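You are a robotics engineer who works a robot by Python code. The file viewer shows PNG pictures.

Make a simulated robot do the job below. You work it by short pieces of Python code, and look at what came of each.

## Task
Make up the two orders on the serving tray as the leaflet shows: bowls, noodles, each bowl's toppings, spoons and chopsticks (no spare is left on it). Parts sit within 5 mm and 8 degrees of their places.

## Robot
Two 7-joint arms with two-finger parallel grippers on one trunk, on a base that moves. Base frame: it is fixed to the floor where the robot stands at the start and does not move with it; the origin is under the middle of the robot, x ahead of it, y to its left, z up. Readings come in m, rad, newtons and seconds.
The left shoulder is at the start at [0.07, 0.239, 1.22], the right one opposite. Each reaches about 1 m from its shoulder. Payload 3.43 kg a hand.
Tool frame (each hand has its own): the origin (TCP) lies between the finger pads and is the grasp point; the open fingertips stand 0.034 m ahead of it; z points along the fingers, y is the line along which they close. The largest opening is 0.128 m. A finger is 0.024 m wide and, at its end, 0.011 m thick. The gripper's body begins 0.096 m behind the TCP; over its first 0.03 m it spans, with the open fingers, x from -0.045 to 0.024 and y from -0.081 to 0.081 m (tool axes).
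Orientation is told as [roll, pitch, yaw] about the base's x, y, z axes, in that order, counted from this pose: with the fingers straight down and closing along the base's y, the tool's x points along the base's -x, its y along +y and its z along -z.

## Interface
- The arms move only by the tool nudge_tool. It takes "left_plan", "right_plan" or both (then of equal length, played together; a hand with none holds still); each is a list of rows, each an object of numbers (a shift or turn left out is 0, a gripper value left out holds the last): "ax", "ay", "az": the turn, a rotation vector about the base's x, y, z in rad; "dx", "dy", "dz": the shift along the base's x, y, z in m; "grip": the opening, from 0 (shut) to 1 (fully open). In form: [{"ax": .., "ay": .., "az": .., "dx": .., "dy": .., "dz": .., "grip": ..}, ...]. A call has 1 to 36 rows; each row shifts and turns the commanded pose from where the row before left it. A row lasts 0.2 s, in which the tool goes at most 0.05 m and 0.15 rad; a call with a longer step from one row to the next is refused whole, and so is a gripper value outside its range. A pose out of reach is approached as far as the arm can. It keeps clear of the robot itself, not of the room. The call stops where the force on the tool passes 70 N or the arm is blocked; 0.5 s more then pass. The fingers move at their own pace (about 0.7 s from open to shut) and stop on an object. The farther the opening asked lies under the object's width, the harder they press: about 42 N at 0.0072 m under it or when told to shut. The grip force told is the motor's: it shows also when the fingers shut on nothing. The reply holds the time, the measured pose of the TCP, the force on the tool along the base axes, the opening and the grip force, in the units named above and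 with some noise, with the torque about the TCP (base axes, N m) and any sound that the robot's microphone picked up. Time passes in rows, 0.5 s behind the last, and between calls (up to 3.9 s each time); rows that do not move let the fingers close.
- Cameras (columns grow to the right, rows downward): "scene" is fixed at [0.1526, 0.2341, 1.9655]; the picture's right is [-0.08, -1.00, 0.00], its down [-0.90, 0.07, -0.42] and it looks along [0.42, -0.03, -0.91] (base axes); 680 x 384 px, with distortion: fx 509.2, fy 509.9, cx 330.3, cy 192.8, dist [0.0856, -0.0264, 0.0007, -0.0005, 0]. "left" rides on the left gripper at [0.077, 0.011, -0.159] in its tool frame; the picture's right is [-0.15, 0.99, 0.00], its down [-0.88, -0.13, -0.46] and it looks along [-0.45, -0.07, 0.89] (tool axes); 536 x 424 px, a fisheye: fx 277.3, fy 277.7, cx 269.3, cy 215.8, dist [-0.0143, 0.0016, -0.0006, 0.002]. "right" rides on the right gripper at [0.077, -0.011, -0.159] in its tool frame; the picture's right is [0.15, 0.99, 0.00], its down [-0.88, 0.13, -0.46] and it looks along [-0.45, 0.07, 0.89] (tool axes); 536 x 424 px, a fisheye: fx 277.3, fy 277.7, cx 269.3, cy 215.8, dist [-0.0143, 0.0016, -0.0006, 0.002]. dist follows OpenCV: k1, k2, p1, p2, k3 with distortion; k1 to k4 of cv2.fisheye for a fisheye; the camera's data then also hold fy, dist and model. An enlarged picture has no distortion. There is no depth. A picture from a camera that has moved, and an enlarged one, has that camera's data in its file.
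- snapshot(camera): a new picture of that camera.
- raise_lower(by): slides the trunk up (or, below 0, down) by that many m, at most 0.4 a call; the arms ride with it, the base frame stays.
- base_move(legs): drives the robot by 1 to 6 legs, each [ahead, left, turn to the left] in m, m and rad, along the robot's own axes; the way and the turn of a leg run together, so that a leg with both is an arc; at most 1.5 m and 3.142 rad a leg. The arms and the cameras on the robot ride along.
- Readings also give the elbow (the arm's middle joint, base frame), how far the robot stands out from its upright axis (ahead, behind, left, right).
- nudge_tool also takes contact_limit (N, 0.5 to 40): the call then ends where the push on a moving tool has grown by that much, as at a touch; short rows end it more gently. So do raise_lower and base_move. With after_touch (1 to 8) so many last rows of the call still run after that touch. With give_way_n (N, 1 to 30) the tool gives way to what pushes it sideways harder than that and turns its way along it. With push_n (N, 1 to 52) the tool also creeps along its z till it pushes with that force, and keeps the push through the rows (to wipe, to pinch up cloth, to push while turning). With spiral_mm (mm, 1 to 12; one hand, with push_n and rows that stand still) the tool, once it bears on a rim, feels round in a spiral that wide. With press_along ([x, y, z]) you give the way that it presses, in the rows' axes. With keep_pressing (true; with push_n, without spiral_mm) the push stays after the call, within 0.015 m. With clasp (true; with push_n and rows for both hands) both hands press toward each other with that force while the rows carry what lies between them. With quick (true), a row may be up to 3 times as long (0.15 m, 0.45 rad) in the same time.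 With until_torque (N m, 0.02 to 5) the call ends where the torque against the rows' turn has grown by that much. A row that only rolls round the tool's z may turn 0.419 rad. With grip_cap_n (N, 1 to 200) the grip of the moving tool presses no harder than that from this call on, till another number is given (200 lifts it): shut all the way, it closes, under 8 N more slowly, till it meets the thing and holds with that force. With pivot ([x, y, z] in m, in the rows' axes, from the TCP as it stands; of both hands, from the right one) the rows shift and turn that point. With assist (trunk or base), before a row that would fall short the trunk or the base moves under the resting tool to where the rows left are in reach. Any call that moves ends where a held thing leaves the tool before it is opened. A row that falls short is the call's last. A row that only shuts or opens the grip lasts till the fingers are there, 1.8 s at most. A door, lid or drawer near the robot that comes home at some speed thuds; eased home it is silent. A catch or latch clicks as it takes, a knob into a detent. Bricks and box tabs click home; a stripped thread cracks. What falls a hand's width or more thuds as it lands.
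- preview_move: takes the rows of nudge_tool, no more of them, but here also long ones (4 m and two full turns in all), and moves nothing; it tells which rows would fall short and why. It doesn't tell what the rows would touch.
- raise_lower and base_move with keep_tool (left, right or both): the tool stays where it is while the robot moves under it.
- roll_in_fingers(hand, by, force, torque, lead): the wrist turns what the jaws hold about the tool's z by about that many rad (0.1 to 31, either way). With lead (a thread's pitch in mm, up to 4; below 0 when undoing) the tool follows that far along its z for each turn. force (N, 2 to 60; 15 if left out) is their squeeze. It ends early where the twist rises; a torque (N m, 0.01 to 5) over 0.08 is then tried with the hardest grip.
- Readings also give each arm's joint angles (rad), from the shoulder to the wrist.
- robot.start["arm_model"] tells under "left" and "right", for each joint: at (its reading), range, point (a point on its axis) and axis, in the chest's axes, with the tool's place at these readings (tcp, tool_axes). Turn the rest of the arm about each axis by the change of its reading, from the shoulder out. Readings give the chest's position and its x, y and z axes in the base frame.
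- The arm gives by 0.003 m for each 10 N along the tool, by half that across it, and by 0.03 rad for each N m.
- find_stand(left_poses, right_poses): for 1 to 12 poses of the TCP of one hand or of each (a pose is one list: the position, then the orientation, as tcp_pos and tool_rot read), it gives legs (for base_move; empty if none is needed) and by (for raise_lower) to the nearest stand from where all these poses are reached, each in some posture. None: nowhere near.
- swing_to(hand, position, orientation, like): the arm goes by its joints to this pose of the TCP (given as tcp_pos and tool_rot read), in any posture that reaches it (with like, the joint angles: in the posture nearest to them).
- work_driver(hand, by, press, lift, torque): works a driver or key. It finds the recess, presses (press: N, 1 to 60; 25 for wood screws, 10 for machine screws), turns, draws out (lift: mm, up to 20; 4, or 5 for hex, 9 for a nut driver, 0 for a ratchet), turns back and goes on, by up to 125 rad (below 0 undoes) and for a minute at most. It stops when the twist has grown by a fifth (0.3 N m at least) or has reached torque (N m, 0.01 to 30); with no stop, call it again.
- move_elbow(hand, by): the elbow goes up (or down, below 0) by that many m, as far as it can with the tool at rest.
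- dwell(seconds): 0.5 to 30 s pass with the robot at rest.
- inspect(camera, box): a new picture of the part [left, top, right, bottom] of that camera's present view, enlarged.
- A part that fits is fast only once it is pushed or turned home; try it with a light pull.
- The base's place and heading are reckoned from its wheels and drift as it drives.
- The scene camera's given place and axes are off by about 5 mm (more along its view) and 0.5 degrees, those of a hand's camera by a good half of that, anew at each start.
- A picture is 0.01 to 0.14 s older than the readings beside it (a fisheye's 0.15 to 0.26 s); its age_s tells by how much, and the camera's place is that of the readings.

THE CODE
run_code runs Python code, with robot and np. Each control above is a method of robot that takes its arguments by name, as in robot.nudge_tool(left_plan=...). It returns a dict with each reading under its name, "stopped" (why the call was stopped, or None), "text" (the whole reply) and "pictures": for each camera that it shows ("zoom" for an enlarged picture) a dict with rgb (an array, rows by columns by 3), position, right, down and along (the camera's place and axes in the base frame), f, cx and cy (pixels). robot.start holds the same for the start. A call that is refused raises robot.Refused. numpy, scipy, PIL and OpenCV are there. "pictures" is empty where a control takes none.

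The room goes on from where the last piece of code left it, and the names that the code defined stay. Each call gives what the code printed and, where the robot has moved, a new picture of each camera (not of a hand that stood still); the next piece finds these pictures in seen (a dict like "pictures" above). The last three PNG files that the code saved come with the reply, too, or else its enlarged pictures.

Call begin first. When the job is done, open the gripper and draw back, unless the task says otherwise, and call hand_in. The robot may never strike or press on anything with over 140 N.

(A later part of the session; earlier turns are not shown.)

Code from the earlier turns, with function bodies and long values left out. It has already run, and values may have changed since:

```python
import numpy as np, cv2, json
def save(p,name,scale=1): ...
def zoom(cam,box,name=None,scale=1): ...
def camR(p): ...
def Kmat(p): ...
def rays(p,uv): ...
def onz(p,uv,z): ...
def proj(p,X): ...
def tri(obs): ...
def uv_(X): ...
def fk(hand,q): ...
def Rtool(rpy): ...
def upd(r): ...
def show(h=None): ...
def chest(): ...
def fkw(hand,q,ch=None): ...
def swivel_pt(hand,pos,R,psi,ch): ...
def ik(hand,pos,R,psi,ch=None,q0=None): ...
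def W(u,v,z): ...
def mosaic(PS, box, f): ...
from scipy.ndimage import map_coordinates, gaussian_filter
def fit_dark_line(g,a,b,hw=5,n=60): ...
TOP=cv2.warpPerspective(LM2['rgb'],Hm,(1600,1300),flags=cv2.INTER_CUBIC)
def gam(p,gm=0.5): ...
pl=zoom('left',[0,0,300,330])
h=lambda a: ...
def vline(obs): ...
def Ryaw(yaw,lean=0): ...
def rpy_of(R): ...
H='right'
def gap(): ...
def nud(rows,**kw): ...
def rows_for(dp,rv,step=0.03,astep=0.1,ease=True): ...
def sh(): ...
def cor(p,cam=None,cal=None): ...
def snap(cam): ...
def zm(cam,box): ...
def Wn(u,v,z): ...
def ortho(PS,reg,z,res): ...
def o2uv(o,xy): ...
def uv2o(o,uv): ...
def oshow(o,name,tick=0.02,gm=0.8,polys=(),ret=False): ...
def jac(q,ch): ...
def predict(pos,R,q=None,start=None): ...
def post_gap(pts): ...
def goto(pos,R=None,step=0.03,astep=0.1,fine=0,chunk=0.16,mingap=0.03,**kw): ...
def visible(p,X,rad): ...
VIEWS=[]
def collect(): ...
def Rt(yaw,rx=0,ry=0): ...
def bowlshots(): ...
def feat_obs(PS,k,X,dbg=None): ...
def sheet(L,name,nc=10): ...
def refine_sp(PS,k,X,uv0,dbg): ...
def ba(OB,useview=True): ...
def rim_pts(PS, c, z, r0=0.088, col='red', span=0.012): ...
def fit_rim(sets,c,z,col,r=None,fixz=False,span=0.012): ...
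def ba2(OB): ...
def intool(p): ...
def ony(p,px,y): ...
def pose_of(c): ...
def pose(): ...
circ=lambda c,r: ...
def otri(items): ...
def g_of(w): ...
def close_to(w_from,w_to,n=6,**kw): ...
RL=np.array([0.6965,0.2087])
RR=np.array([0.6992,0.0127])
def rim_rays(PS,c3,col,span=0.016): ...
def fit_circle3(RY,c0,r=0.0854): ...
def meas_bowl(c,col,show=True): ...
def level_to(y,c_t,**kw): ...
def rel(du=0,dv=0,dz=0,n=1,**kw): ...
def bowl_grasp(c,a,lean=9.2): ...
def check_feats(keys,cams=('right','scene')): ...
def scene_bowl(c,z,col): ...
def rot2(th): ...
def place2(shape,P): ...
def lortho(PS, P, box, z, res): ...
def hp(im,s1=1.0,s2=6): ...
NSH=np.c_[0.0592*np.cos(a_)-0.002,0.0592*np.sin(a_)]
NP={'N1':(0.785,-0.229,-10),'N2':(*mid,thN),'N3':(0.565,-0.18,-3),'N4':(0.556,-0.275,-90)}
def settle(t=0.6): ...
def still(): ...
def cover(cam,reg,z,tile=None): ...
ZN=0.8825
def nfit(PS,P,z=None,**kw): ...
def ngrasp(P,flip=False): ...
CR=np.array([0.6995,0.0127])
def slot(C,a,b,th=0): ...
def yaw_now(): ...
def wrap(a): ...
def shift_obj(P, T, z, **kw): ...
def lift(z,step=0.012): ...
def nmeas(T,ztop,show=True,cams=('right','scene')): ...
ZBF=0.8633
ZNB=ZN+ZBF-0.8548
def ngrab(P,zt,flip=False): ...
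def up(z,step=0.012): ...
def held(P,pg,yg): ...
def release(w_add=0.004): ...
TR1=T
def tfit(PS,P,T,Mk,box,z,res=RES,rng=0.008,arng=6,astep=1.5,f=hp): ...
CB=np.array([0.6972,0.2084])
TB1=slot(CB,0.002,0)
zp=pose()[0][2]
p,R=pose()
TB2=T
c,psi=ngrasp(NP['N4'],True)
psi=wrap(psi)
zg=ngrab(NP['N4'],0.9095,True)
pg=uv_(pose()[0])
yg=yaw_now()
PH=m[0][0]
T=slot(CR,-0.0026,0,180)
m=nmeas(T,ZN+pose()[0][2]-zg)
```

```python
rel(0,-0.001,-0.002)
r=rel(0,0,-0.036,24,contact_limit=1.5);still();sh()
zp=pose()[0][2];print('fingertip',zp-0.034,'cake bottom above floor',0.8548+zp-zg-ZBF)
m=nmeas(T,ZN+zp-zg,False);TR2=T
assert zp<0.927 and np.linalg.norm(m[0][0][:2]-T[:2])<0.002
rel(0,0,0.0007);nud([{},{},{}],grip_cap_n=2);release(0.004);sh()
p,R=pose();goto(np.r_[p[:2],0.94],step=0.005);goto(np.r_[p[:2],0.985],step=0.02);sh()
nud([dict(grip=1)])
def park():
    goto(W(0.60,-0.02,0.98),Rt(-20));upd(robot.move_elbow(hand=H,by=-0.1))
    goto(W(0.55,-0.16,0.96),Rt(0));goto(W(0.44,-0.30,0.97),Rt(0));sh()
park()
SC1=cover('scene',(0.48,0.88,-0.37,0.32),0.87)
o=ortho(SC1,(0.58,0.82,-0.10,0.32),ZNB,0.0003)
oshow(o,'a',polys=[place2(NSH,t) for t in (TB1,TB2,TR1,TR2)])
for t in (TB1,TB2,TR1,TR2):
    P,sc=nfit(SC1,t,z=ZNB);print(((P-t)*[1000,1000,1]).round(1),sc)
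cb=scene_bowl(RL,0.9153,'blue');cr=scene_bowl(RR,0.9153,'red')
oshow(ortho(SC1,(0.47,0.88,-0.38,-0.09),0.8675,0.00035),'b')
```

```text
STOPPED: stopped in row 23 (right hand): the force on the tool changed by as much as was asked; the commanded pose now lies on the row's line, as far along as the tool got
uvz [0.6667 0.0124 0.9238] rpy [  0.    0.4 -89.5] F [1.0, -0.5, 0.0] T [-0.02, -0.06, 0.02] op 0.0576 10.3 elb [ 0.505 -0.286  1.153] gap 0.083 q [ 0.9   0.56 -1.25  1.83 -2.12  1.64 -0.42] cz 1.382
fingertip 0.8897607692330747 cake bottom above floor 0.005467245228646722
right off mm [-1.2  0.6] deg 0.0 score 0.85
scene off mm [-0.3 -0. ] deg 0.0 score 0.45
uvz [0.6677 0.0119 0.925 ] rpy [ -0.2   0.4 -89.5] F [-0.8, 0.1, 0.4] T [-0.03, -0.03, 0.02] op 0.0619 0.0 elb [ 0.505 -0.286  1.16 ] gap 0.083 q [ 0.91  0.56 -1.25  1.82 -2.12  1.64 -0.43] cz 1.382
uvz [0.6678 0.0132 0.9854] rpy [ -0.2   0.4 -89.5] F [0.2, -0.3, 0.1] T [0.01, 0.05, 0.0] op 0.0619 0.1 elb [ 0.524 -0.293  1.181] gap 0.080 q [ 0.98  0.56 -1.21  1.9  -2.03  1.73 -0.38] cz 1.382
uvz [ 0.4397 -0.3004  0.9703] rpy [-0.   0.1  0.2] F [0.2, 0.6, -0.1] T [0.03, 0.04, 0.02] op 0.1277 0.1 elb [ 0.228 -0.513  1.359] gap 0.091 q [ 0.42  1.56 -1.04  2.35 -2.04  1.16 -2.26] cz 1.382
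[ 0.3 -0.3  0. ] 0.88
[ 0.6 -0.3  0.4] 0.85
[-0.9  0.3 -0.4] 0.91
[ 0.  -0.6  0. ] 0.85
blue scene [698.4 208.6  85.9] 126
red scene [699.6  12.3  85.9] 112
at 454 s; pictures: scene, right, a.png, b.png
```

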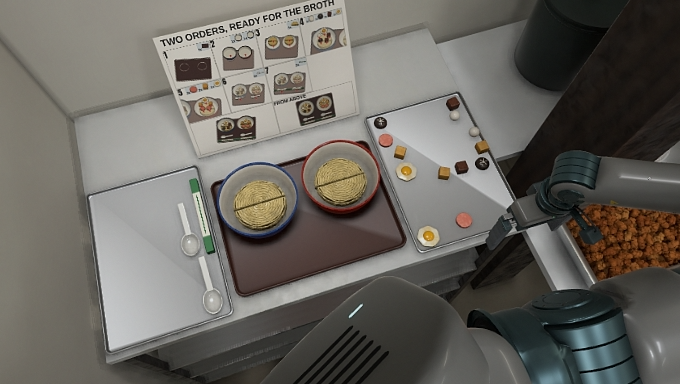

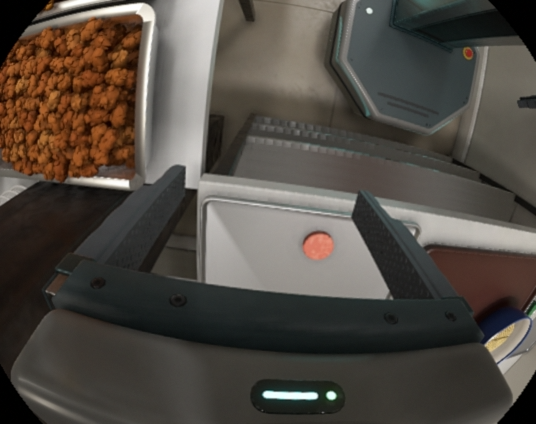

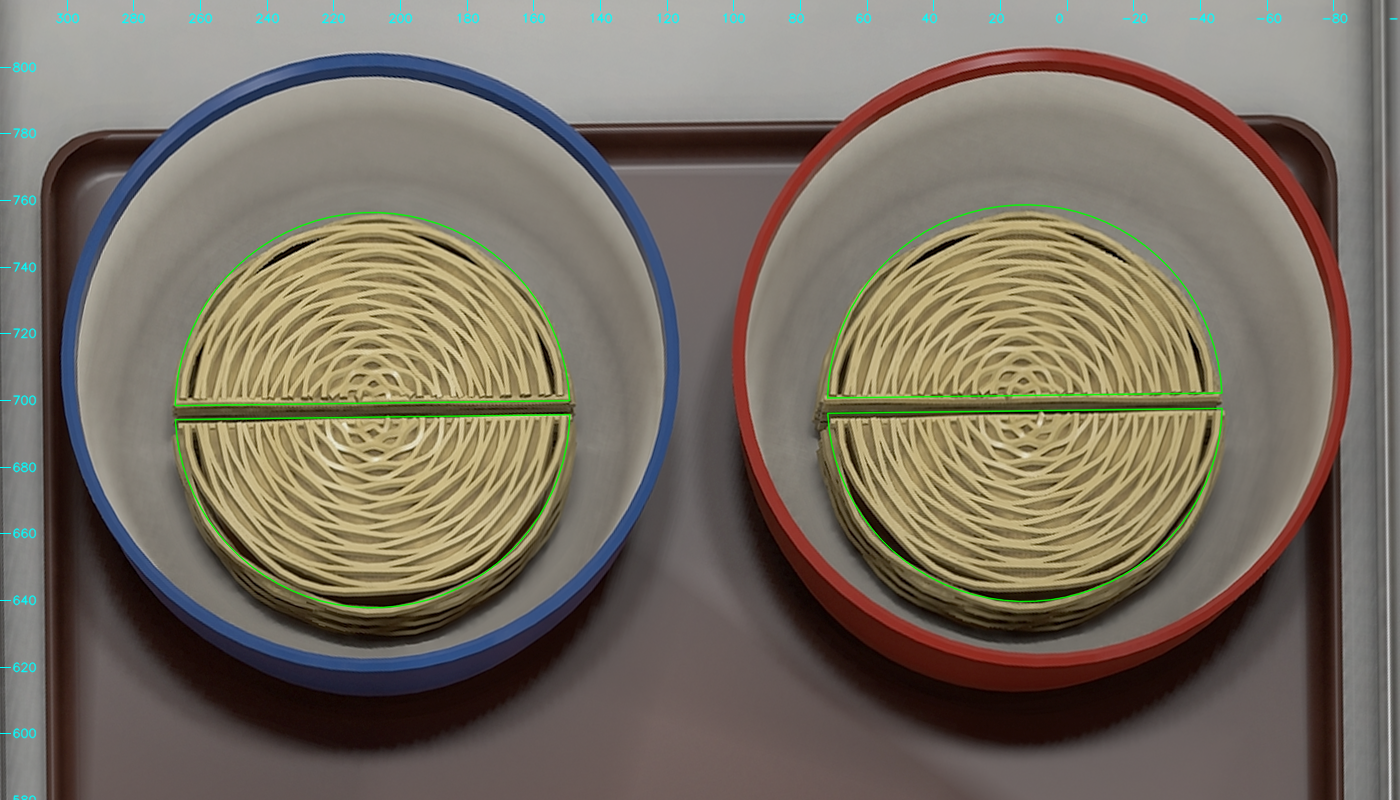

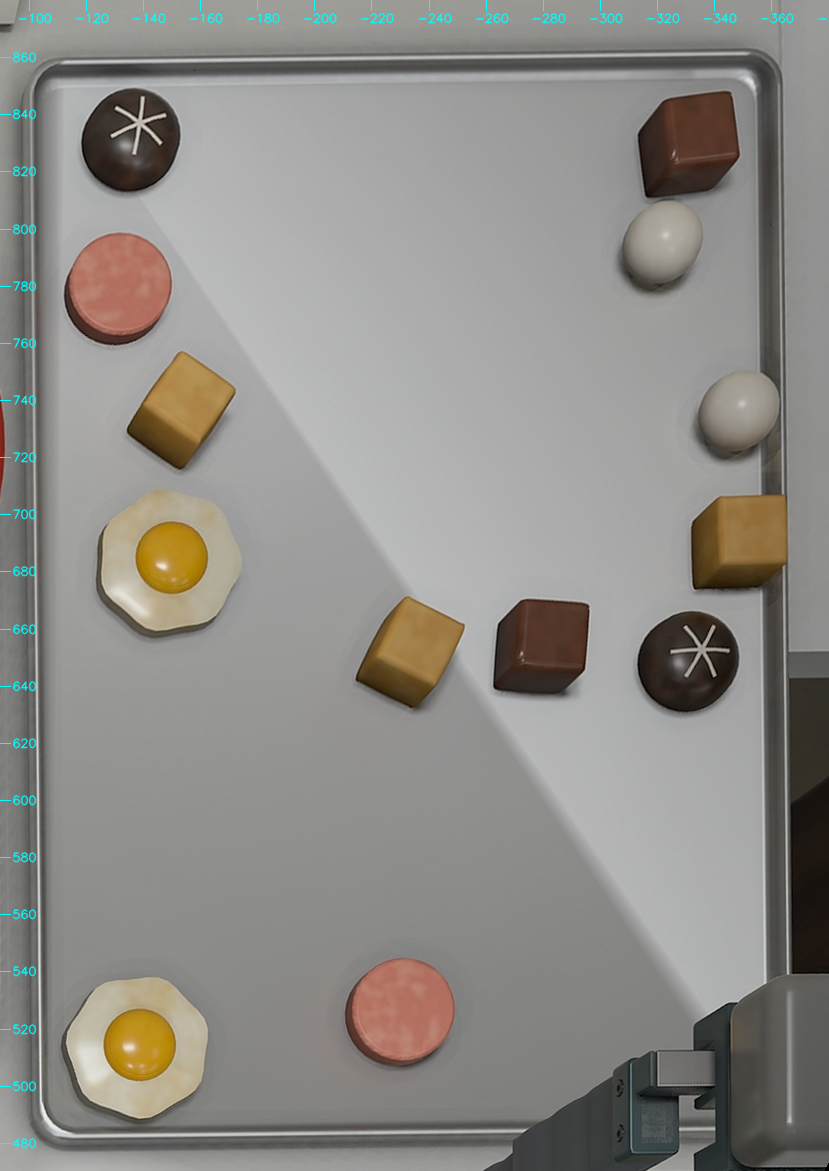

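```python
goto(W(0.55,-0.16,0.96),Rt(0));upd(robot.move_elbow(hand=H,by=-0.1));sh()
goto(W(0.56,-0.20,0.93),Rt(-60));still();sh()
def shot(X,rad,cam='right'):
    p=snap(cam);q=proj(cor(p),[X+rad*np.array(d) for d in ((1,0,0),(-1,0,0),(0,1,0),(0,-1,0),(0,0,1),(0,0,-1))]);c=(q.min(0)+q.max(0))/2;s=max((q.max(0)-q.min(0)).max()/2,20)
    return zm(cam,[max(c[0]-s,0),max(c[1]-s,0),min(c[0]+s,536),min(c[1]+s,424)])
L=[]
for X in (W(0.83,-0.135,0.865),W(0.783,-0.133,0.86),W(0.686,-0.15,0.86),W(0.515,-0.14,0.86),W(0.65,-0.33,0.865),W(0.79,-0.32,0.868)):
    try: L.append(gam(shot(X,0.03),0.6))
    except Exception as e: print(e)
sheet(L,'a',3)
def egg_profile(PS,c,z=0.8635):
    o=ortho(PS,(c[0]-.034,c[0]+.034,c[1]-.034,c[1]+.034),z,0.0001);return o
o1=egg_profile(cover('right',(0.48,0.55,-0.175,-0.105),0.8635),(0.5152,-0.1396))
o2=ortho([VIEWS[5]['z']['y1']],(0.686-.034,0.686+.034,-0.1507-.034,-0.1507+.034),0.8635,0.0001)
tp=cv2.resize(np.clip(TOP[438-120:438+121,448-120:448+121]*1.4,0,255).astype(np.uint8),(680,680),interpolation=cv2.INTER_CUBIC)
save(np.hstack([oshow(o1,'',0.01,ret=True),oshow(o2,'',0.01,ret=True),tp]),'b.png',0.8)
```

```text
uvz [ 0.5504 -0.1588  0.9602] rpy [-0.1 -0.2  0.2] F [-0.3, 0.7, -0.3] T [0.06, 0.03, 0.02] op 0.1277 0.1 elb [ 0.321 -0.391  1.105] gap 0.099 q [ 0.32  0.82 -0.54  2.24 -2.21  1.91 -2.27] cz 1.382
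uvz [ 0.5606 -0.2022  0.9303] rpy [ -0.1   0.  -60.1] F [-0.7, 0.4, 0.0] T [-0.01, 0.04, -0.04] op 0.1277 0.0 elb [ 0.304 -0.419  1.13 ] gap 0.083 q [ 0.3   0.93 -0.58  2.13 -2.19  1.73 -1.31] cz 1.383
at 463 s; pictures: scene, right, a.png, b.png
```

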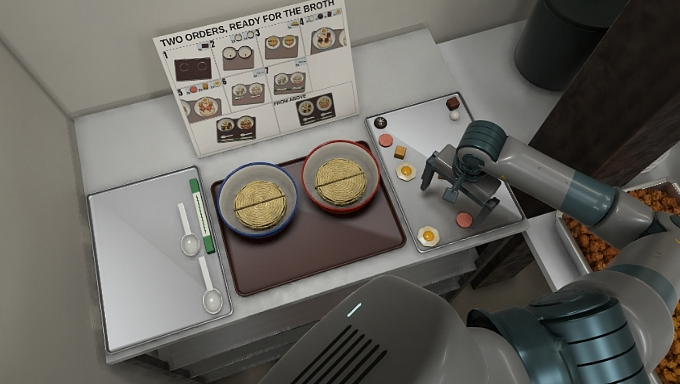

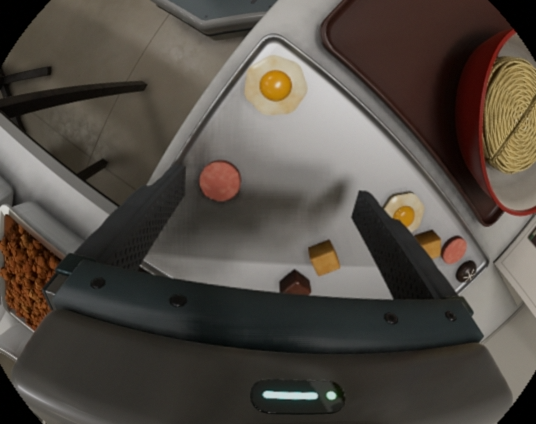

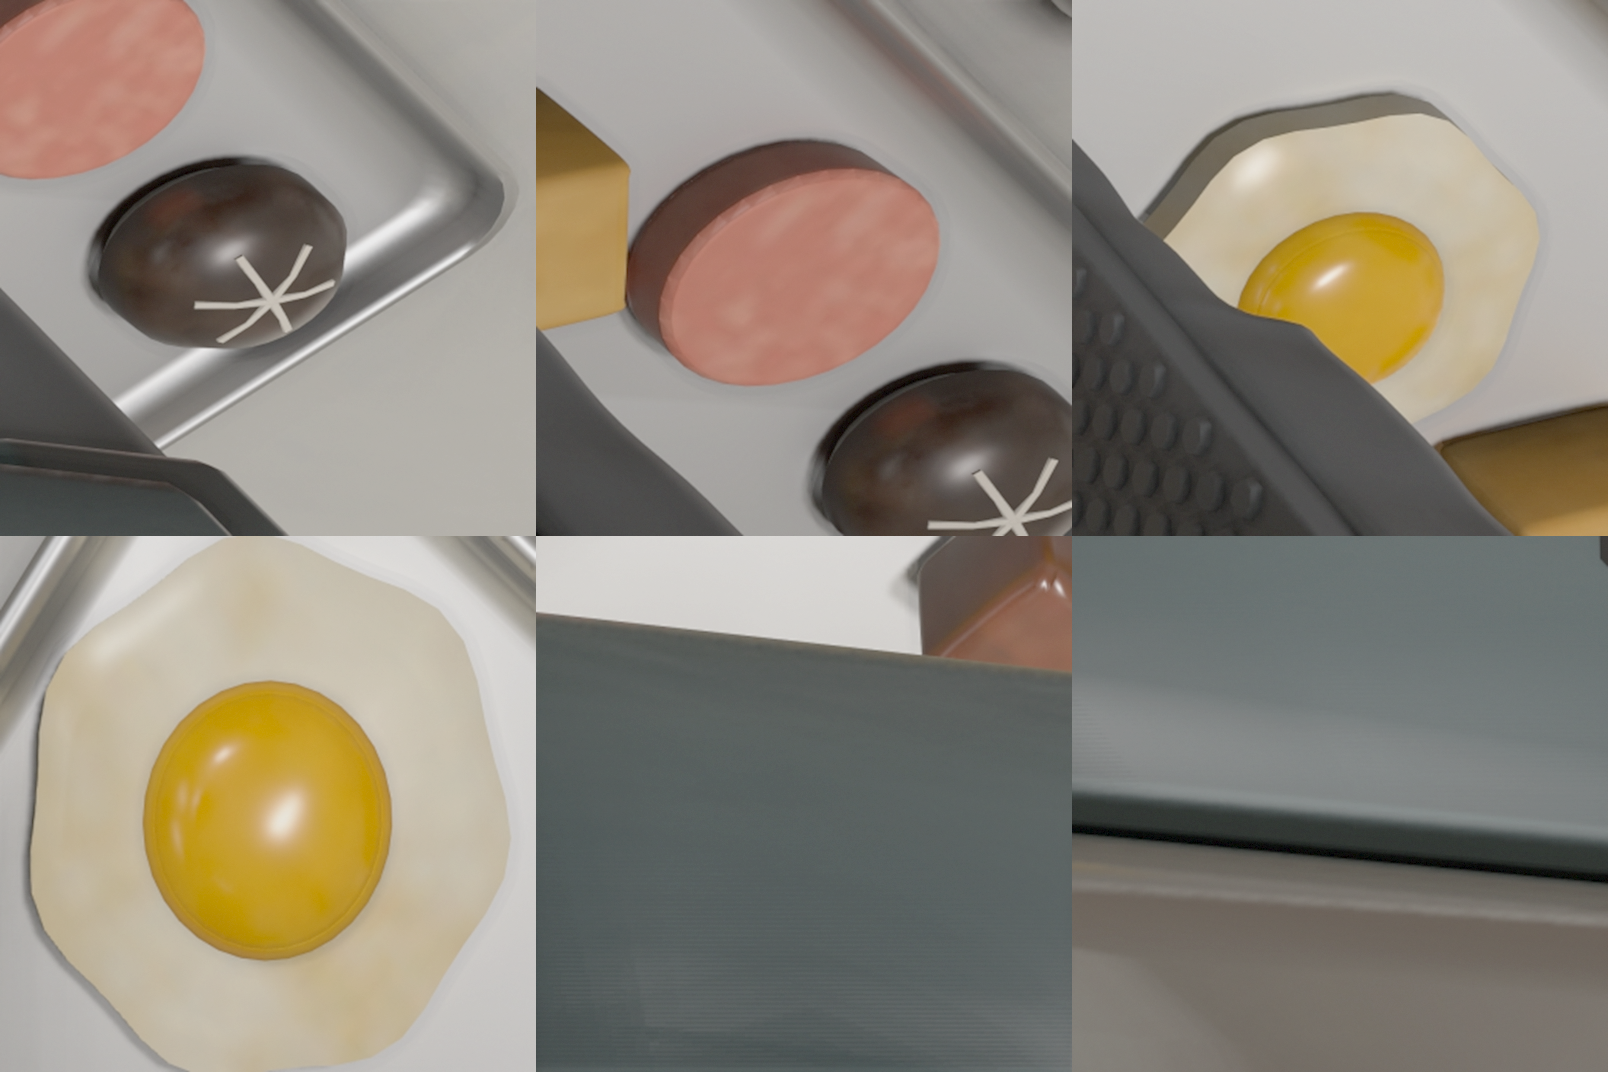

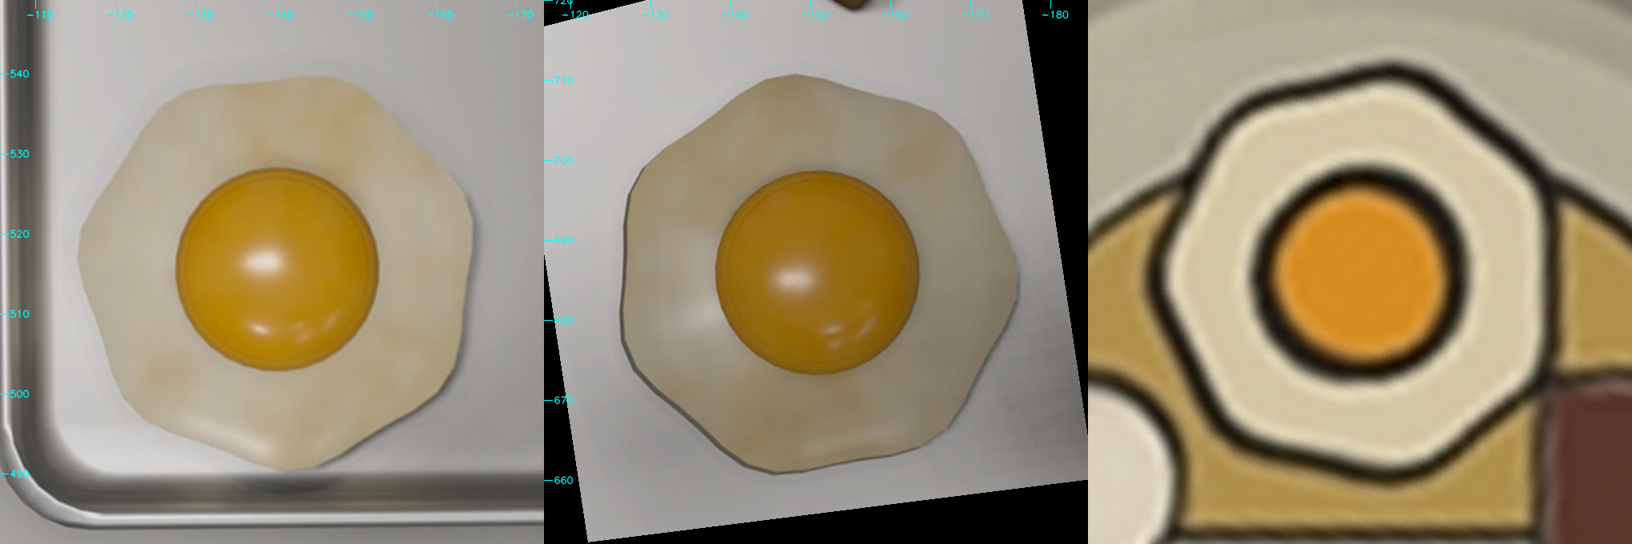

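```python
import matplotlib
matplotlib.use('Agg');import matplotlib.pyplot as plt
A=np.arange(0,360,2.)
def prof(img,c,mmpp,f,r0=0.019,r1=0.029,mode='edge'):
    rr=np.arange(r0,r1,0.00005);out=[]
    for a in np.radians(A):
        x=c[0]-np.sin(a)*rr/mmpp;y=c[1]-np.cos(a)*rr/mmpp;v=map_coordinates(f,[y,x],order=3 if mode!='edge' else 1)
        out.append(rr[np.argmin(np.gradient(v))])
    return np.array(out)*1000
def yel(img): 
    im=gaussian_filter(img.astype(float),(2,2,0));return (im[...,0]-im[...,2])/(im[...,0]+10)
def dec(p):
    from scipy.ndimage import median_filter
    p=median_filter(p,3,mode='wrap');F=np.fft.rfft(p);F[:2]=0;F[25:]=0;return np.fft.irfft(F),np.abs(F[:20])/90,np.degrees(-np.angle(F[7]))/7
p1=prof(o1['img'],(346,336),0.0001,yel(o1['img']));p2=prof(o2['img'],(342,340),0.0001,yel(o2['img']))
gT=gaussian_filter(TOP.astype(float).mean(2),1)
pl=[prof(TOP,c,0.000282,gT,0.020,0.027,'l') for c in ((448,438),(1144,438))]
fig,ax=plt.subplots(3,1,figsize=(14,8))
D=[dec(p) for p in (p1,p2,pl[0],pl[1])]
for d in D: print(d[1].round(2),d[2])
ax[0].plot(A,D[0][0]);ax[1].plot(A,D[1][0]);ax[2].plot(A,D[2][0]);ax[2].plot(A,D[3][0]);fig.savefig('a.png')
Lf=(D[2][0]+D[3][0])/2
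for nm,a,b in (('e2->leaf',D[0][0],Lf),('e1->leaf',D[1][0],Lf),('e1->e2',D[1][0],D[0][0])):
    cc=np.array([np.corrcoef(np.roll(a,k),b)[0,1] for k in range(180)]);pk=[k for k in range(180) if cc[k]>cc[k-1] and cc[k]>=cc[(k+1)%180] and cc[k]>0.3];print(nm,[(2*k,round(cc[k],2)) for k in pk])
```

```text
Traceback (most recent call last):
  File "code70", line 2, in <module>
    import matplotlib
ModuleNotFoundError: No module named 'matplotlib'
at 463 s; pictures: none, as the robot has not moved
```

```python
A=np.arange(0,360,2.)
def prof(img,c,mmpp,f,r0=0.019,r1=0.029,mode='edge'):
    rr=np.arange(r0,r1,0.00005);out=[]
    for a in np.radians(A):
        x=c[0]-np.sin(a)*rr/mmpp;y=c[1]-np.cos(a)*rr/mmpp;v=map_coordinates(f,[y,x],order=3 if mode!='edge' else 1,prefilter=mode!='edge')
        out.append(rr[np.argmin(np.gradient(v))])
    return np.array(out)*1000
def yel(img): 
    im=gaussian_filter(img.astype(float),(2,2,0));return (im[...,0]-im[...,2])/(im[...,0]+10)
def dec(p):
    from scipy.ndimage import median_filter
    p=median_filter(p,3,mode='wrap');F=np.fft.rfft(p);F[:2]=0;F[25:]=0;return np.fft.irfft(F),np.abs(F[:20])/90,np.degrees(-np.angle(F[7]))/7
p1=prof(o1['img'],(346,336),0.0001,yel(o1['img']));p2=prof(o2['img'],(342,340),0.0001,yel(o2['img']))
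gT=gaussian_filter(TOP.astype(float).mean(2),1)
pl=[prof(TOP,(120,120),0.000282,gT[c[1]-120:c[1]+121,c[0]-120:c[0]+121],0.020,0.027,'l') for c in ((448,438),(1144,438))]
D=[dec(p) for p in (p1,p2,pl[0],pl[1])]
for d,p in zip(D,(p1,p2,pl[0],pl[1])): print(p.mean().round(2),d[1].round(2),d[2])
Lf=(D[2][0]+D[3][0])/2
for nm,a,b in (('e2->leaf',D[0][0],Lf),('e1->leaf',D[1][0],Lf),('e1->e2',D[1][0],D[0][0])):
    cc=np.array([np.corrcoef(np.roll(a,k),b)[0,1] for k in range(180)]);pk=[k for k in range(180) if cc[k]>cc[k-1] and cc[k]>=cc[(k+1)%180] and cc[k]>0.3];print(nm,[(2*k,round(float(cc[k]),2)) for k in pk])
```

```text
24.4 [0.   0.   0.09 0.03 0.03 0.02 0.03 0.76 0.02 0.01 0.01 0.01 0.   0.   0.01 0.   0.   0.01 0.   0.01] -20.231594809853846
24.54 [0.   0.   0.1  0.03 0.03 0.02 0.07 0.77 0.06 0.02 0.01 0.   0.01 0.01 0.   0.01 0.   0.   0.   0.01] 10.289676682274377
23.55 [0.   0.   0.18 0.15 0.05 0.06 0.08 0.72 0.04 0.02 0.06 0.02 0.04 0.02 0.03 0.01 0.   0.   0.03 0.02] -13.00639253510599
23.56 [0.   0.   0.16 0.15 0.02 0.06 0.09 0.72 0.05 0.03 0.07 0.03 0.02 0.03 0.02 0.03 0.03 0.02 0.01 0.04] -12.914329270048544
e2->leaf [(8, 0.96), (58, 0.89), (110, 0.92), (162, 0.94), (212, 0.92), (264, 0.9), (316, 0.94)]
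e1->leaf [(28, 0.9), (80, 0.95), (130, 0.93), (182, 0.87), (234, 0.91), (286, 0.93), (336, 0.92)]
e1->e2 [(20, 0.95), (72, 0.98), (124, 0.99), (176, 0.96), (226, 0.96), (278, 0.98), (330, 0.98)]
at 463 s; pictures: none, as the robot has not moved
```

```python
ZP=0.855
def ring3(r,z,n=36): a=np.arange(n)*2*np.pi/n;return np.c_[r*np.cos(a),r*np.sin(a),np.full(n,z)]
def cube_pts(s,hh,e=0.0018):
    return np.array([(sx*(s/2-e*(k!=0)*0.6),sy*(s/2-e*(k!=1)*0.6),hh/2+sz*(hh/2-e*(k!=2)*0.6)) for sx in(1,-1) for sy in(1,-1) for sz in(1,-1) for k in range(3)])
MOD={'oc':cube_pts(0.0245,0.0245),'bc':cube_pts(0.0245,0.0245),'ham':np.r_[ring3(0.0172,0),ring3(0.0172,0.0095)],
 'mush':np.vstack([ring3(0.0167*np.cos(t),0.002+0.016*np.sin(t)) for t in np.linspace(0,1.5,7)]),
 'ball':np.vstack([ring3(0.013*np.cos(t),0.013+0.013*np.sin(t)) for t in np.linspace(-1.3,1.5,15)]),
 'egg':np.vstack([ring3(0.0125*np.cos(t),0.0085+0.005*np.sin(t)) for t in np.linspace(0,1.5,5)])}
def cscore(im,kind,onpan):
    im=gaussian_filter(im.astype(float),(0.8,0.8,0));R_,G,B=im[...,0],im[...,1],im[...,2];rg=(R_-G)/(R_+4);rb=(R_-B)/(R_+4);L=im.mean(2)
    if kind=='oc': s=np.minimum((rg-0.17)/0.04,(rb-0.42)/0.06)
    elif kind=='bc': s=(rg-0.24)/0.06
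    elif kind=='ham': s=(rg-0.21)/0.06
    elif kind=='egg': s=(rb-0.66)/0.06
    elif kind=='mush':
        bg=np.percentile(L,70);s=(0.5-L/bg)/0.08;s=cv2.morphologyEx(s.astype(np.float32),cv2.MORPH_CLOSE,np.ones((15,15),np.uint8))
    elif kind=='ball': s=(0.2-rb)/0.04*(L>50)-(L<=50) if not onpan else (rb-0.085)/0.02
    s=np.clip(s,-1,1)
    return s.astype(np.float32)
def hull_on(O,P,kind,z0,zpl):
    Mx=MOD[kind];X=np.c_[place2(Mx[:,:2],P),Mx[:,2]+z0];Q=O+(X-O)*((zpl-O[2])/(X[:,2]-O[2]))[:,None]
    return cv2.convexHull((Q[:,:2]*1000).astype(np.float32))[:,0]/1000.
def eggsh(P): a=np.radians(A);r=0.0244+0.00076*np.cos(7*a);return place2(np.c_[r*np.cos(a),r*np.sin(a)],P)
def sfit(PS,kind,P,z0,rng=0.007,arng=12):
    P=np.array(P,float);zpl=z0+{'egg':0.0065,'ham':0.005,'mush':0.005}.get(kind,0.0125);res=0.00015;rad=0.036
    o=ortho(PS,(P[0]-rad,P[0]+rad,P[1]-rad,P[1]+rad),zpl,res);S=cscore(o['img'],kind,z0<0.86);O=uv_(cor(PS[0])['position']);n=int(rng/res);best=None
    for a in (np.arange(-arng,arng+.1,1.0) if kind in('oc','bc') else [0]):
        hp_=uv2o(o,hull_on(O,P+[0,0,a],kind,z0,zpl));Tm=np.zeros(S.shape,np.uint8);cv2.fillConvexPoly(Tm,np.round(hp_*16).astype(np.int32),255,cv2.LINE_8,4)
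        Tm=(Tm[n:-n,n:-n]/255.).astype(np.float32);s=cv2.matchTemplate(S,Tm,cv2.TM_CCORR);s=gaussian_filter(s,1.0);y,x_=np.unravel_index(s.argmax(),s.shape)
        if best is None or s[y,x_]>best[0]: best=(s[y,x_],a,x_,y,Tm.sum())
    sc,a,x_,y,ar=best;k=1-(MOD[kind][:,2].mean()+z0-zpl)/(O[2]-zpl)
    P=P+[(n-y)*res*k,(n-x_)*res*k,a];polys=[hull_on(O,P,kind,z0,zpl)]
    if kind=='egg':
        im=gaussian_filter(o['img'].astype(float),(1.5,1.5,0));f=(im[...,0]-im[...,2])/(im[...,0]+10);f2=np.log(im.mean(2)+5)
        def sc_(th):
            e=eggsh((P[0],P[1],th));d=(e-P[:2]);d/=np.linalg.norm(d,axis=1)[:,None];g=lambda F,k:map_coordinates(F,uv2o(o,e+d*k).T[::-1],order=1)
            return np.sqrt(np.abs(g(f,-0.0003)-g(f,0.0003))).sum()+0.5*np.sqrt(np.abs(g(f2,-0.0003)-g(f2,0.0003))).sum()
        ths=P[2]+np.arange(-25,26,1.0);v=np.array([sc_(t) for t in ths]);P[2]=ths[np.argmax(gaussian_filter(v,2,mode='wrap'))];polys.append(eggsh(P))
    return P,round(float(sc/ar),2),o,polys
def tmeas(kind,P,z0,cams=('right',),T=None,name='a',**kw):
    out=[];ims=[]
    for cam in cams:
        if isinstance(cam,str): PS=cover(cam,(P[0]-.032,P[0]+.032,P[1]-.032,P[1]+.032),z0+0.01,tile=(130,130) if cam=='right' else (100,56))
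        else: PS=cam
        Q,sc,o,polys=sfit(PS,kind,P,z0,**kw);ref=np.array(P if T is None else T)
        print(kind,PS[0]['cam'],(Q*[1000,1000,1]).round(1),'off',((Q-ref)*[1000,1000,1]).round(1),'score',sc);out.append(Q)
        ims.append(oshow(o,'',0.01,polys=polys,ret=True))
    if name: save(np.hstack(ims),name+'.png')
    else: IMS.extend(ims)
    return out
IT={'egg1':('egg',(0.6861,-0.1507,10.3)),'egg2':('egg',(0.5152,-0.1396,-20.2)),'oc1':('oc',(0.7365,-0.1533,-35)),'oc2':('oc',(0.6516,-0.2334,-25)),'bc1':('bc',(0.654,-0.28,-3)),'bc2':('bc',(0.829,-0.331,5)),'ham1':('ham',(0.783,-0.133,0)),'ham2':('ham',(0.528,-0.2327,0)),'mush1':('mush',(0.833,-0.137,0)),'mush2':('mush',(0.65,-0.333,0)),'ball1':('ball',(0.795,-0.322,0)),'ball2':('ball',(0.735,-0.348,0))}
IMS=[];IP={}
for k,(kind,P) in IT.items(): IP[k]=tmeas(kind,P,ZP,(SC1,),name=None)[0]
sheet([cv2.resize(i,(400,400),interpolation=cv2.INTER_AREA) for i in IMS],'a',4)
```

```text
egg scene [ 686.7 -151.1   10.3] off [ 0.6 -0.4  0. ] score 0.89
egg scene [ 515.6 -139.9  -20.2] off [ 0.4 -0.3  0. ] score 0.87
oc scene [ 735.7 -152.8  -35. ] off [-0.8  0.5  0. ] score 0.84
oc scene [ 651.4 -233.1  -30. ] off [-0.2  0.3 -5. ] score 0.8
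bc scene [ 654.  -279.4  -12. ] off [ 0.   0.6 -9. ] score 0.47
bc scene [ 829.8 -331.    17. ] off [ 0.8  0.  12. ] score 0.63
ham scene [ 783.2 -133.3    0. ] off [ 0.2 -0.3  0. ] score 0.99
ham scene [ 528.2 -232.9    0. ] off [ 0.2 -0.2  0. ] score 1.0
mush scene [ 835.8 -138.2    0. ] off [ 2.8 -1.2  0. ] score 0.93
mush scene [ 651.9 -334.6    0. ] off [ 1.9 -1.6  0. ] score 0.95
ball scene [ 794.4 -321.3    0. ] off [-0.6  0.7  0. ] score 0.76
ball scene [ 735.3 -348.1    0. ] off [ 0.3 -0.1  0. ] score 0.9
at 463 s; pictures: a.png
```

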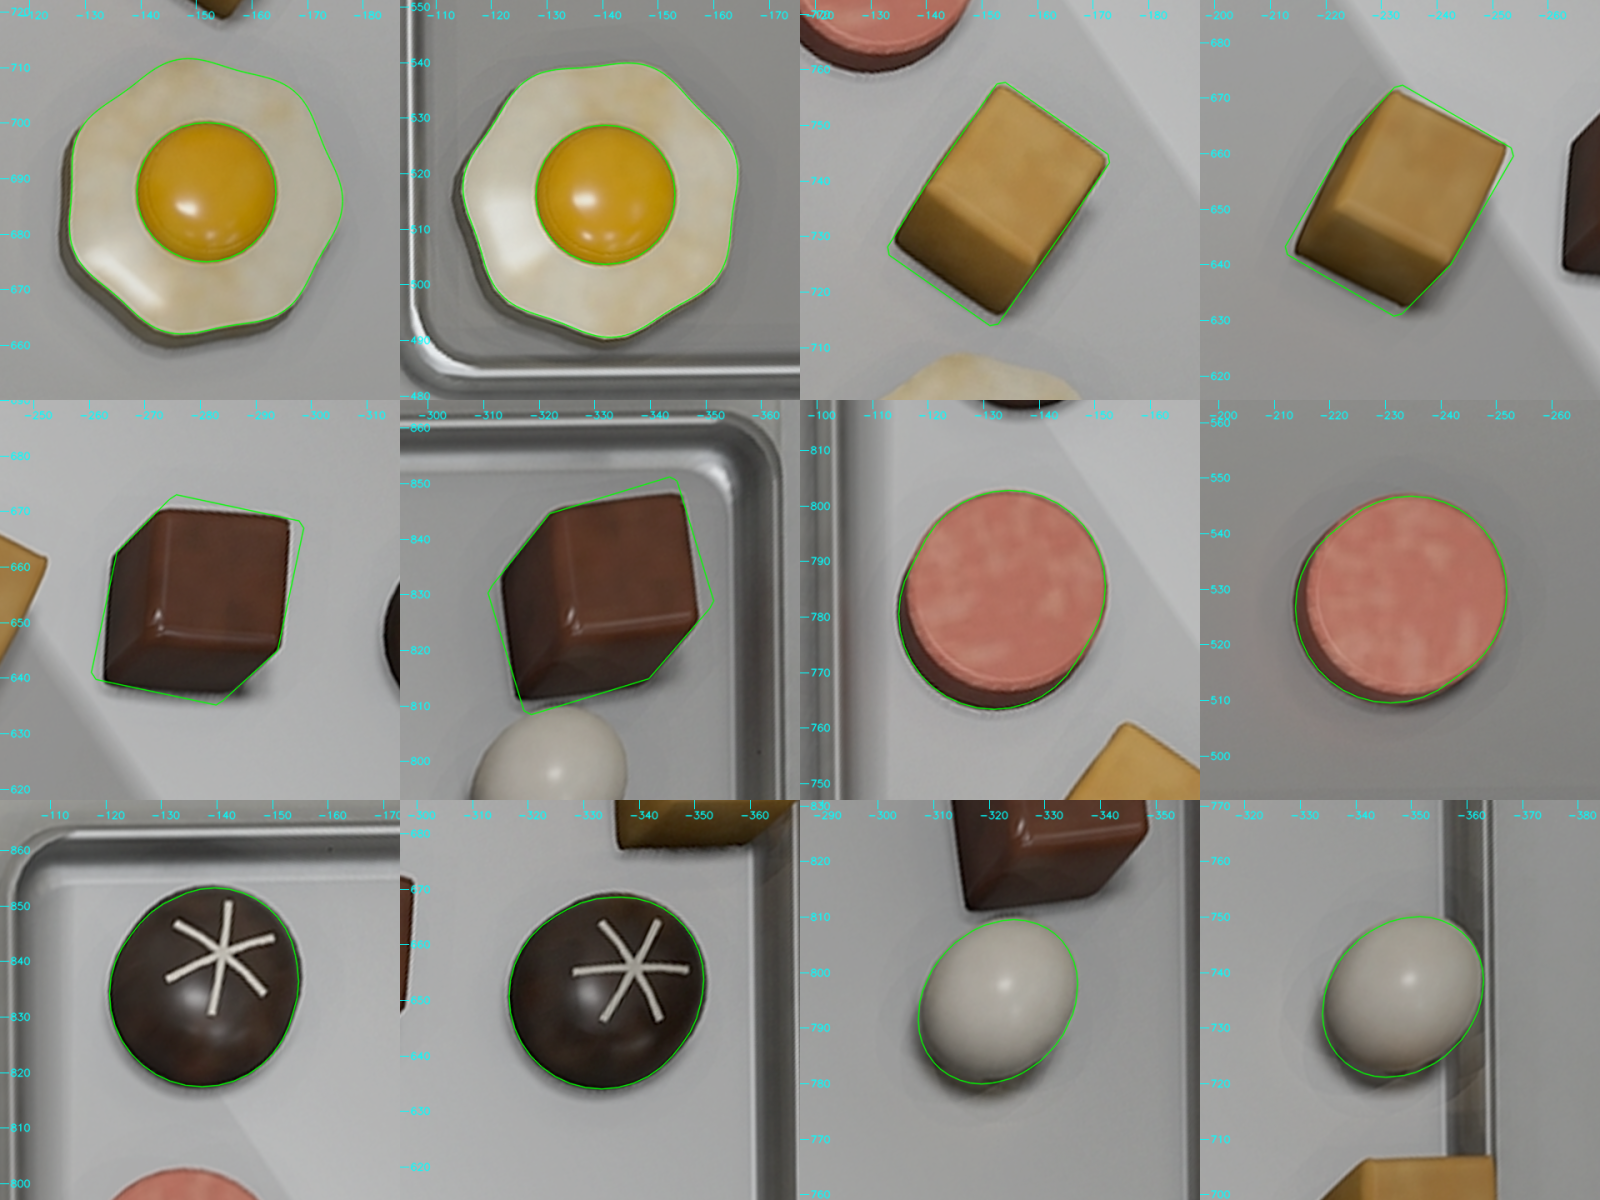

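```python
MOD['oc']=cube_pts(0.0234,0.023);MOD['bc']=cube_pts(0.0232,0.0225)
_cs=cscore
def cscore(im,kind,onpan):
    s=_cs(im,kind,onpan)
    if kind=='bc':
        L=gaussian_filter(im.astype(float).mean(2),0.8);bg=np.percentile(L,70);s=np.maximum(s,np.clip((0.42-L/bg)/0.06,-1,1)).astype(np.float32)
    return s
def yaw_to(psi,pos,**kw):
    # psi is the unwrapped yaw; goes there in parts under 90 deg
    p0=pose()[0];y0=YAW[0]+wrap(yaw_now()-YAW[0]);n=int(max(1,np.ceil(abs(psi-y0)/100)))
    for i in range(1,n+1):
        YAW[0]=y0+(psi-y0)*i/n;ok=goto(p0+(np.array(pos)-p0)*i/n,Rt(YAW[0]),**kw)
    return ok
YAW=[-60]
P=IP['egg1'];psi=P[2]-51.43-90;print(psi)
nud([dict(grip=g_of(0.056))])
c=place2([(0.0006,0)],(P[0],P[1],P[2]-51.43))[0]
yaw_to(psi,W(*c,0.93));goto(W(*c,0.91),Rt(psi),step=0.008,fine=1);sh()
P=tmeas('egg',P,ZP)[0]
```

```text
-131.13
uvz [ 0.6861 -0.1506  0.9106] rpy [   0.    -0.2 -131.3] F [-0.3, 0.9, 0.2] T [0.0, 0.0, 0.0] op 0.0565 0.1 elb [ 0.412 -0.347  1.112] gap 0.059 q [ 0.6   0.7  -0.76  1.76 -2.24  1.74 -0.15] cz 1.381
egg right [ 686.3 -150.    10.3] off [-0.4  1.2  0. ] score 0.87
at 476 s; pictures: scene, right, a.png
```

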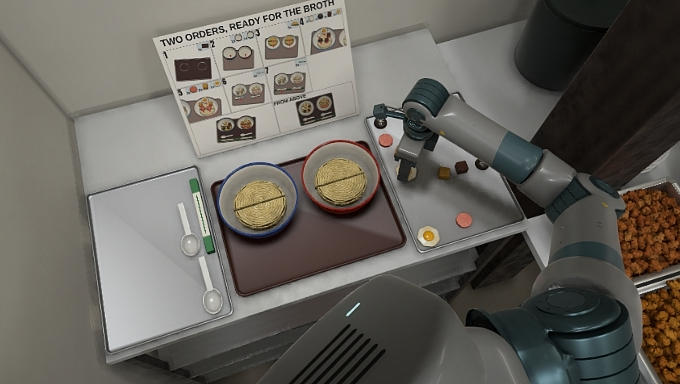

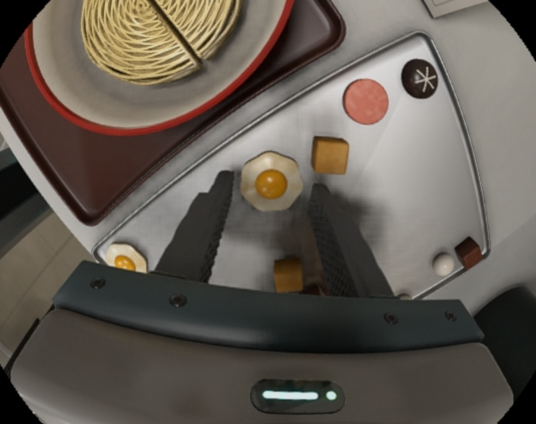

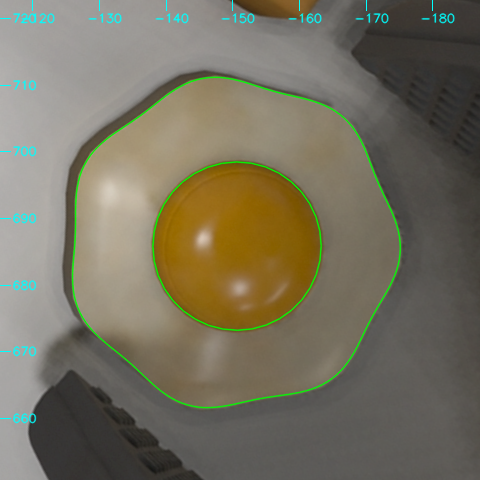

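```python
def down_touch(maxd,lim=1.5,stepd=0.001):
    n=int(np.ceil(maxd/stepd));r=rel(0,0,-maxd,n,contact_limit=lim);still();return bool(r['stopped'])
def soft_close(w0,w1,cap=5):
    n=max(2,int((w0-w1)/0.0035));nud([dict(grip=g_of(w)) for w in np.linspace(w0,w1,n+1)[1:]]+[{},{},{}],grip_cap_n=cap);still()
c=place2([(0.0006,0)],(P[0],P[1],P[2]-51.43))[0]
goto(W(*c,0.897),Rt(psi),step=0.005,fine=1);sh()
t=down_touch(0.012);sh();print('pan floor',pose()[0][2]-0.034)
assert t and pose()[0][2]<0.8905
rel(0,0,0.0005)
soft_close(0.056,0.040,5);sh();zg=pose()[0][2]
up(0.905);still();sh()
P=tmeas('egg',P,ZP+pose()[0][2]-zg)[0]
save(gam(zm('right',[200,110,350,260]),0.7),'b.png',1.5)
```

```text
uvz [ 0.6866 -0.1502  0.8968] rpy [   0.1    0.1 -131.3] F [-0.4, -0.5, -0.4] T [0.0, -0.01, 0.0] op 0.0565 0.2 elb [ 0.408 -0.345  1.108] gap 0.063 q [ 0.59  0.69 -0.77  1.74 -2.26  1.7  -0.16] cz 1.381
STOPPED: stopped in row 12 (right hand): the force on the tool changed by as much as was asked; the commanded pose now lies on the row's line, as far along as the tool got
uvz [ 0.6872 -0.1512  0.8881] rpy [   0.     0.1 -131.4] F [0.4, -1.1, 0.8] T [0.02, -0.03, 0.0] op 0.0565 0.0 elb [ 0.407 -0.343  1.107] gap 0.065 q [ 0.58  0.69 -0.77  1.72 -2.26  1.69 -0.17] cz 1.381
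pan floor 0.8541239092907761
uvz [ 0.6871 -0.1505  0.8875] rpy [  -0.1   -0.1 -131.5] F [-0.2, 0.5, -0.5] T [0.0, 0.01, 0.01] op 0.0487 5.2 elb [ 0.411 -0.345  1.105] gap 0.064 q [ 0.58  0.69 -0.77  1.72 -2.26  1.69 -0.17] cz 1.381
uvz [ 0.6866 -0.1504  0.9054] rpy [  -0.1    0.  -131.4] F [0.1, 0.4, -0.2] T [0.04, -0.02, -0.01] op 0.0487 5.5 elb [ 0.41  -0.344  1.106] gap 0.059 q [ 0.6   0.7  -0.76  1.75 -2.24  1.72 -0.15] cz 1.381
egg right [ 686.  -150.9    9.3] off [-0.3 -0.9 -1. ] score 0.85
at 487 s; pictures: scene, right, a.png, b.png
```

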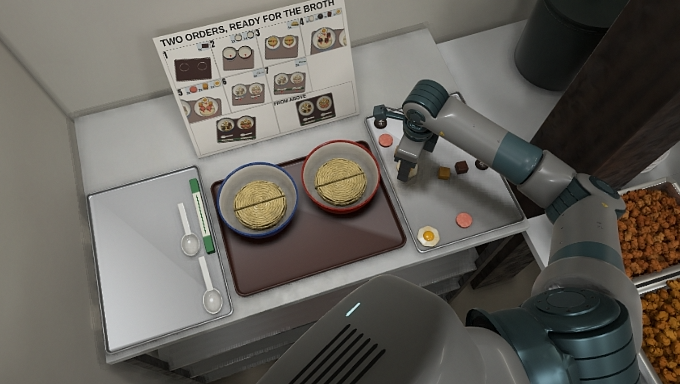

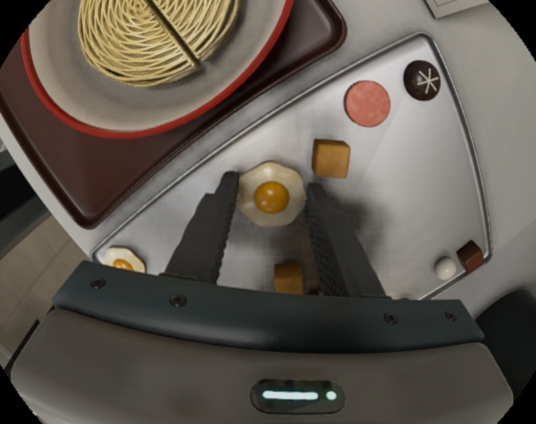

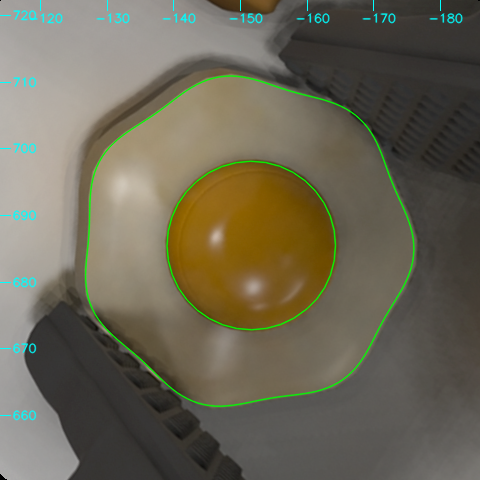

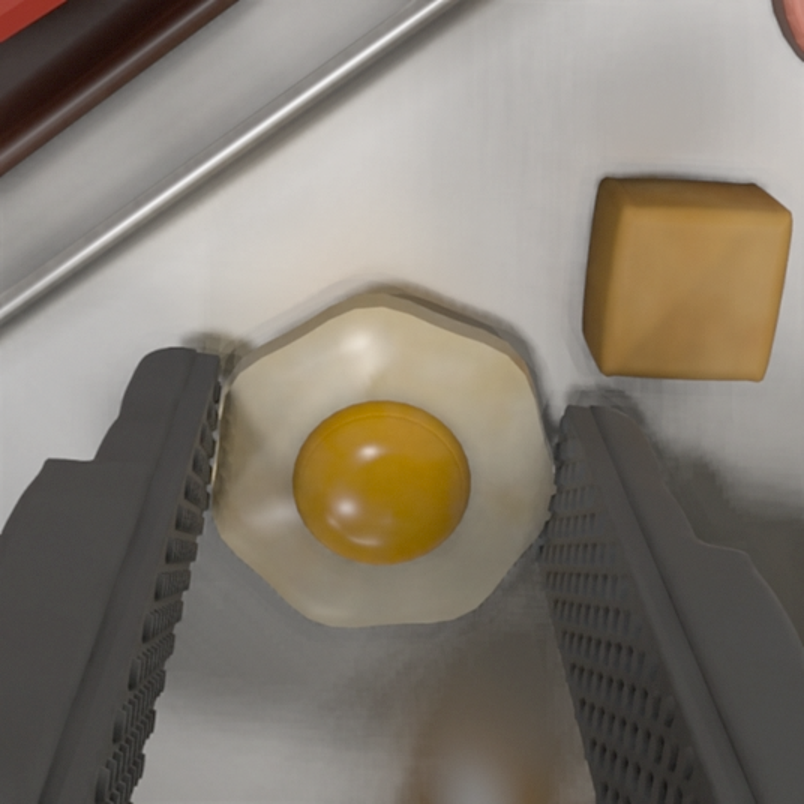

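```python
ZNT=0.8903
NTRUE={'B':[nfit(SC1,t,z=ZNB)[0] for t in (TB1,TB2)],'R':[nfit(SC1,t,z=ZNB)[0] for t in (TR1,TR2)]}
CC={'B':CB,'R':CR}
def arm_err(b):
    C=CC[b];PS=cover('right',(C[0]-.06,C[0]+.06,C[1]-.06,C[1]+.06),ZNB,tile=(170,170));E=[];Wt=[]
    for t in NTRUE[b]:
        P,sc=nfit(PS,t,z=ZNB,rng=0.004,arng=1.5);E.append(P[:2]-t[:2]);Wt.append(max(sc-0.2,0.001)**2)
    e=np.average(E,0,Wt);print('arm err',(np.array(E)*1000).round(1).tolist(),np.sqrt(Wt).round(2)+.2);return e,PS
def inbowl(kind,T,z0,b,scene=True,**kw):
    e,PS=arm_err(b);q=tmeas(kind,T,z0,('right','scene') if scene else ('right',),**kw);P=q[0]-np.r_[e,0];print('   => off',((P-T)*[1000,1000,1]).round(1));return P,q
def carry(PH,T,zg,psi_end,hover=0.010,zc=0.972,via=None):
    pg=uv_(pose()[0]);yg=yaw_now();up(min(zc,0.95) if pg[1]<-0.2 else zc)
    dth=psi_end-YAW[0];assert abs(wrap(T[2]-PH[2]-dth))<15,(T[2],PH[2],dth)
    dth+=wrap(T[2]-PH[2]-(YAW[0]+dth-yg));c2=np.array(T[:2])+rot2(wrap(T[2]-PH[2]))@(pg[:2]-np.array(PH[:2]))
    y1=YAW[0]+dth
    if pg[1]<-0.2: yaw_to(YAW[0]+dth*0.3,W(pg[0]-(0.04 if pg[0]>0.78 else 0),-0.15,zc),step=0.025)
    yaw_to(y1,W(*c2,zc),step=0.025)
    zt=zg+ZNT-0.8545+hover
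    goto(W(*c2,zt),Rt(y1),step=0.01,fine=1);still();sh()
PH=P-[0,0,51.43];T=slot(CB,0.038,0,90)
carry(PH,T,zg,0.7)
P,q=inbowl('egg',T,ZP+pose()[0][2]-zg,'B')
```

```text
uvz [0.7347 0.209  0.9336] rpy [-0.  -0.2  1.5] F [-0.2, 0.0, -0.9] T [0.0, 0.02, 0.02] op 0.0487 5.5 elb [ 0.584 -0.094  1.188] gap 0.275 q [ 1.1   0.09 -1.41  1.34 -2.06  1.56 -1.96] cz 1.381
arm err [[-0.6, 0.3], [-1.2, 0.3]] [0.51 0.91]
egg right [735.3 208.9  90.7] off [0.1 0.  0. ] score 0.93
egg scene [735.8 208.6  89.7] off [ 0.6 -0.3 -1. ] score 0.5
   => off [ 1.3 -0.3  0. ]
at 501 s; pictures: scene, right, a.png
```

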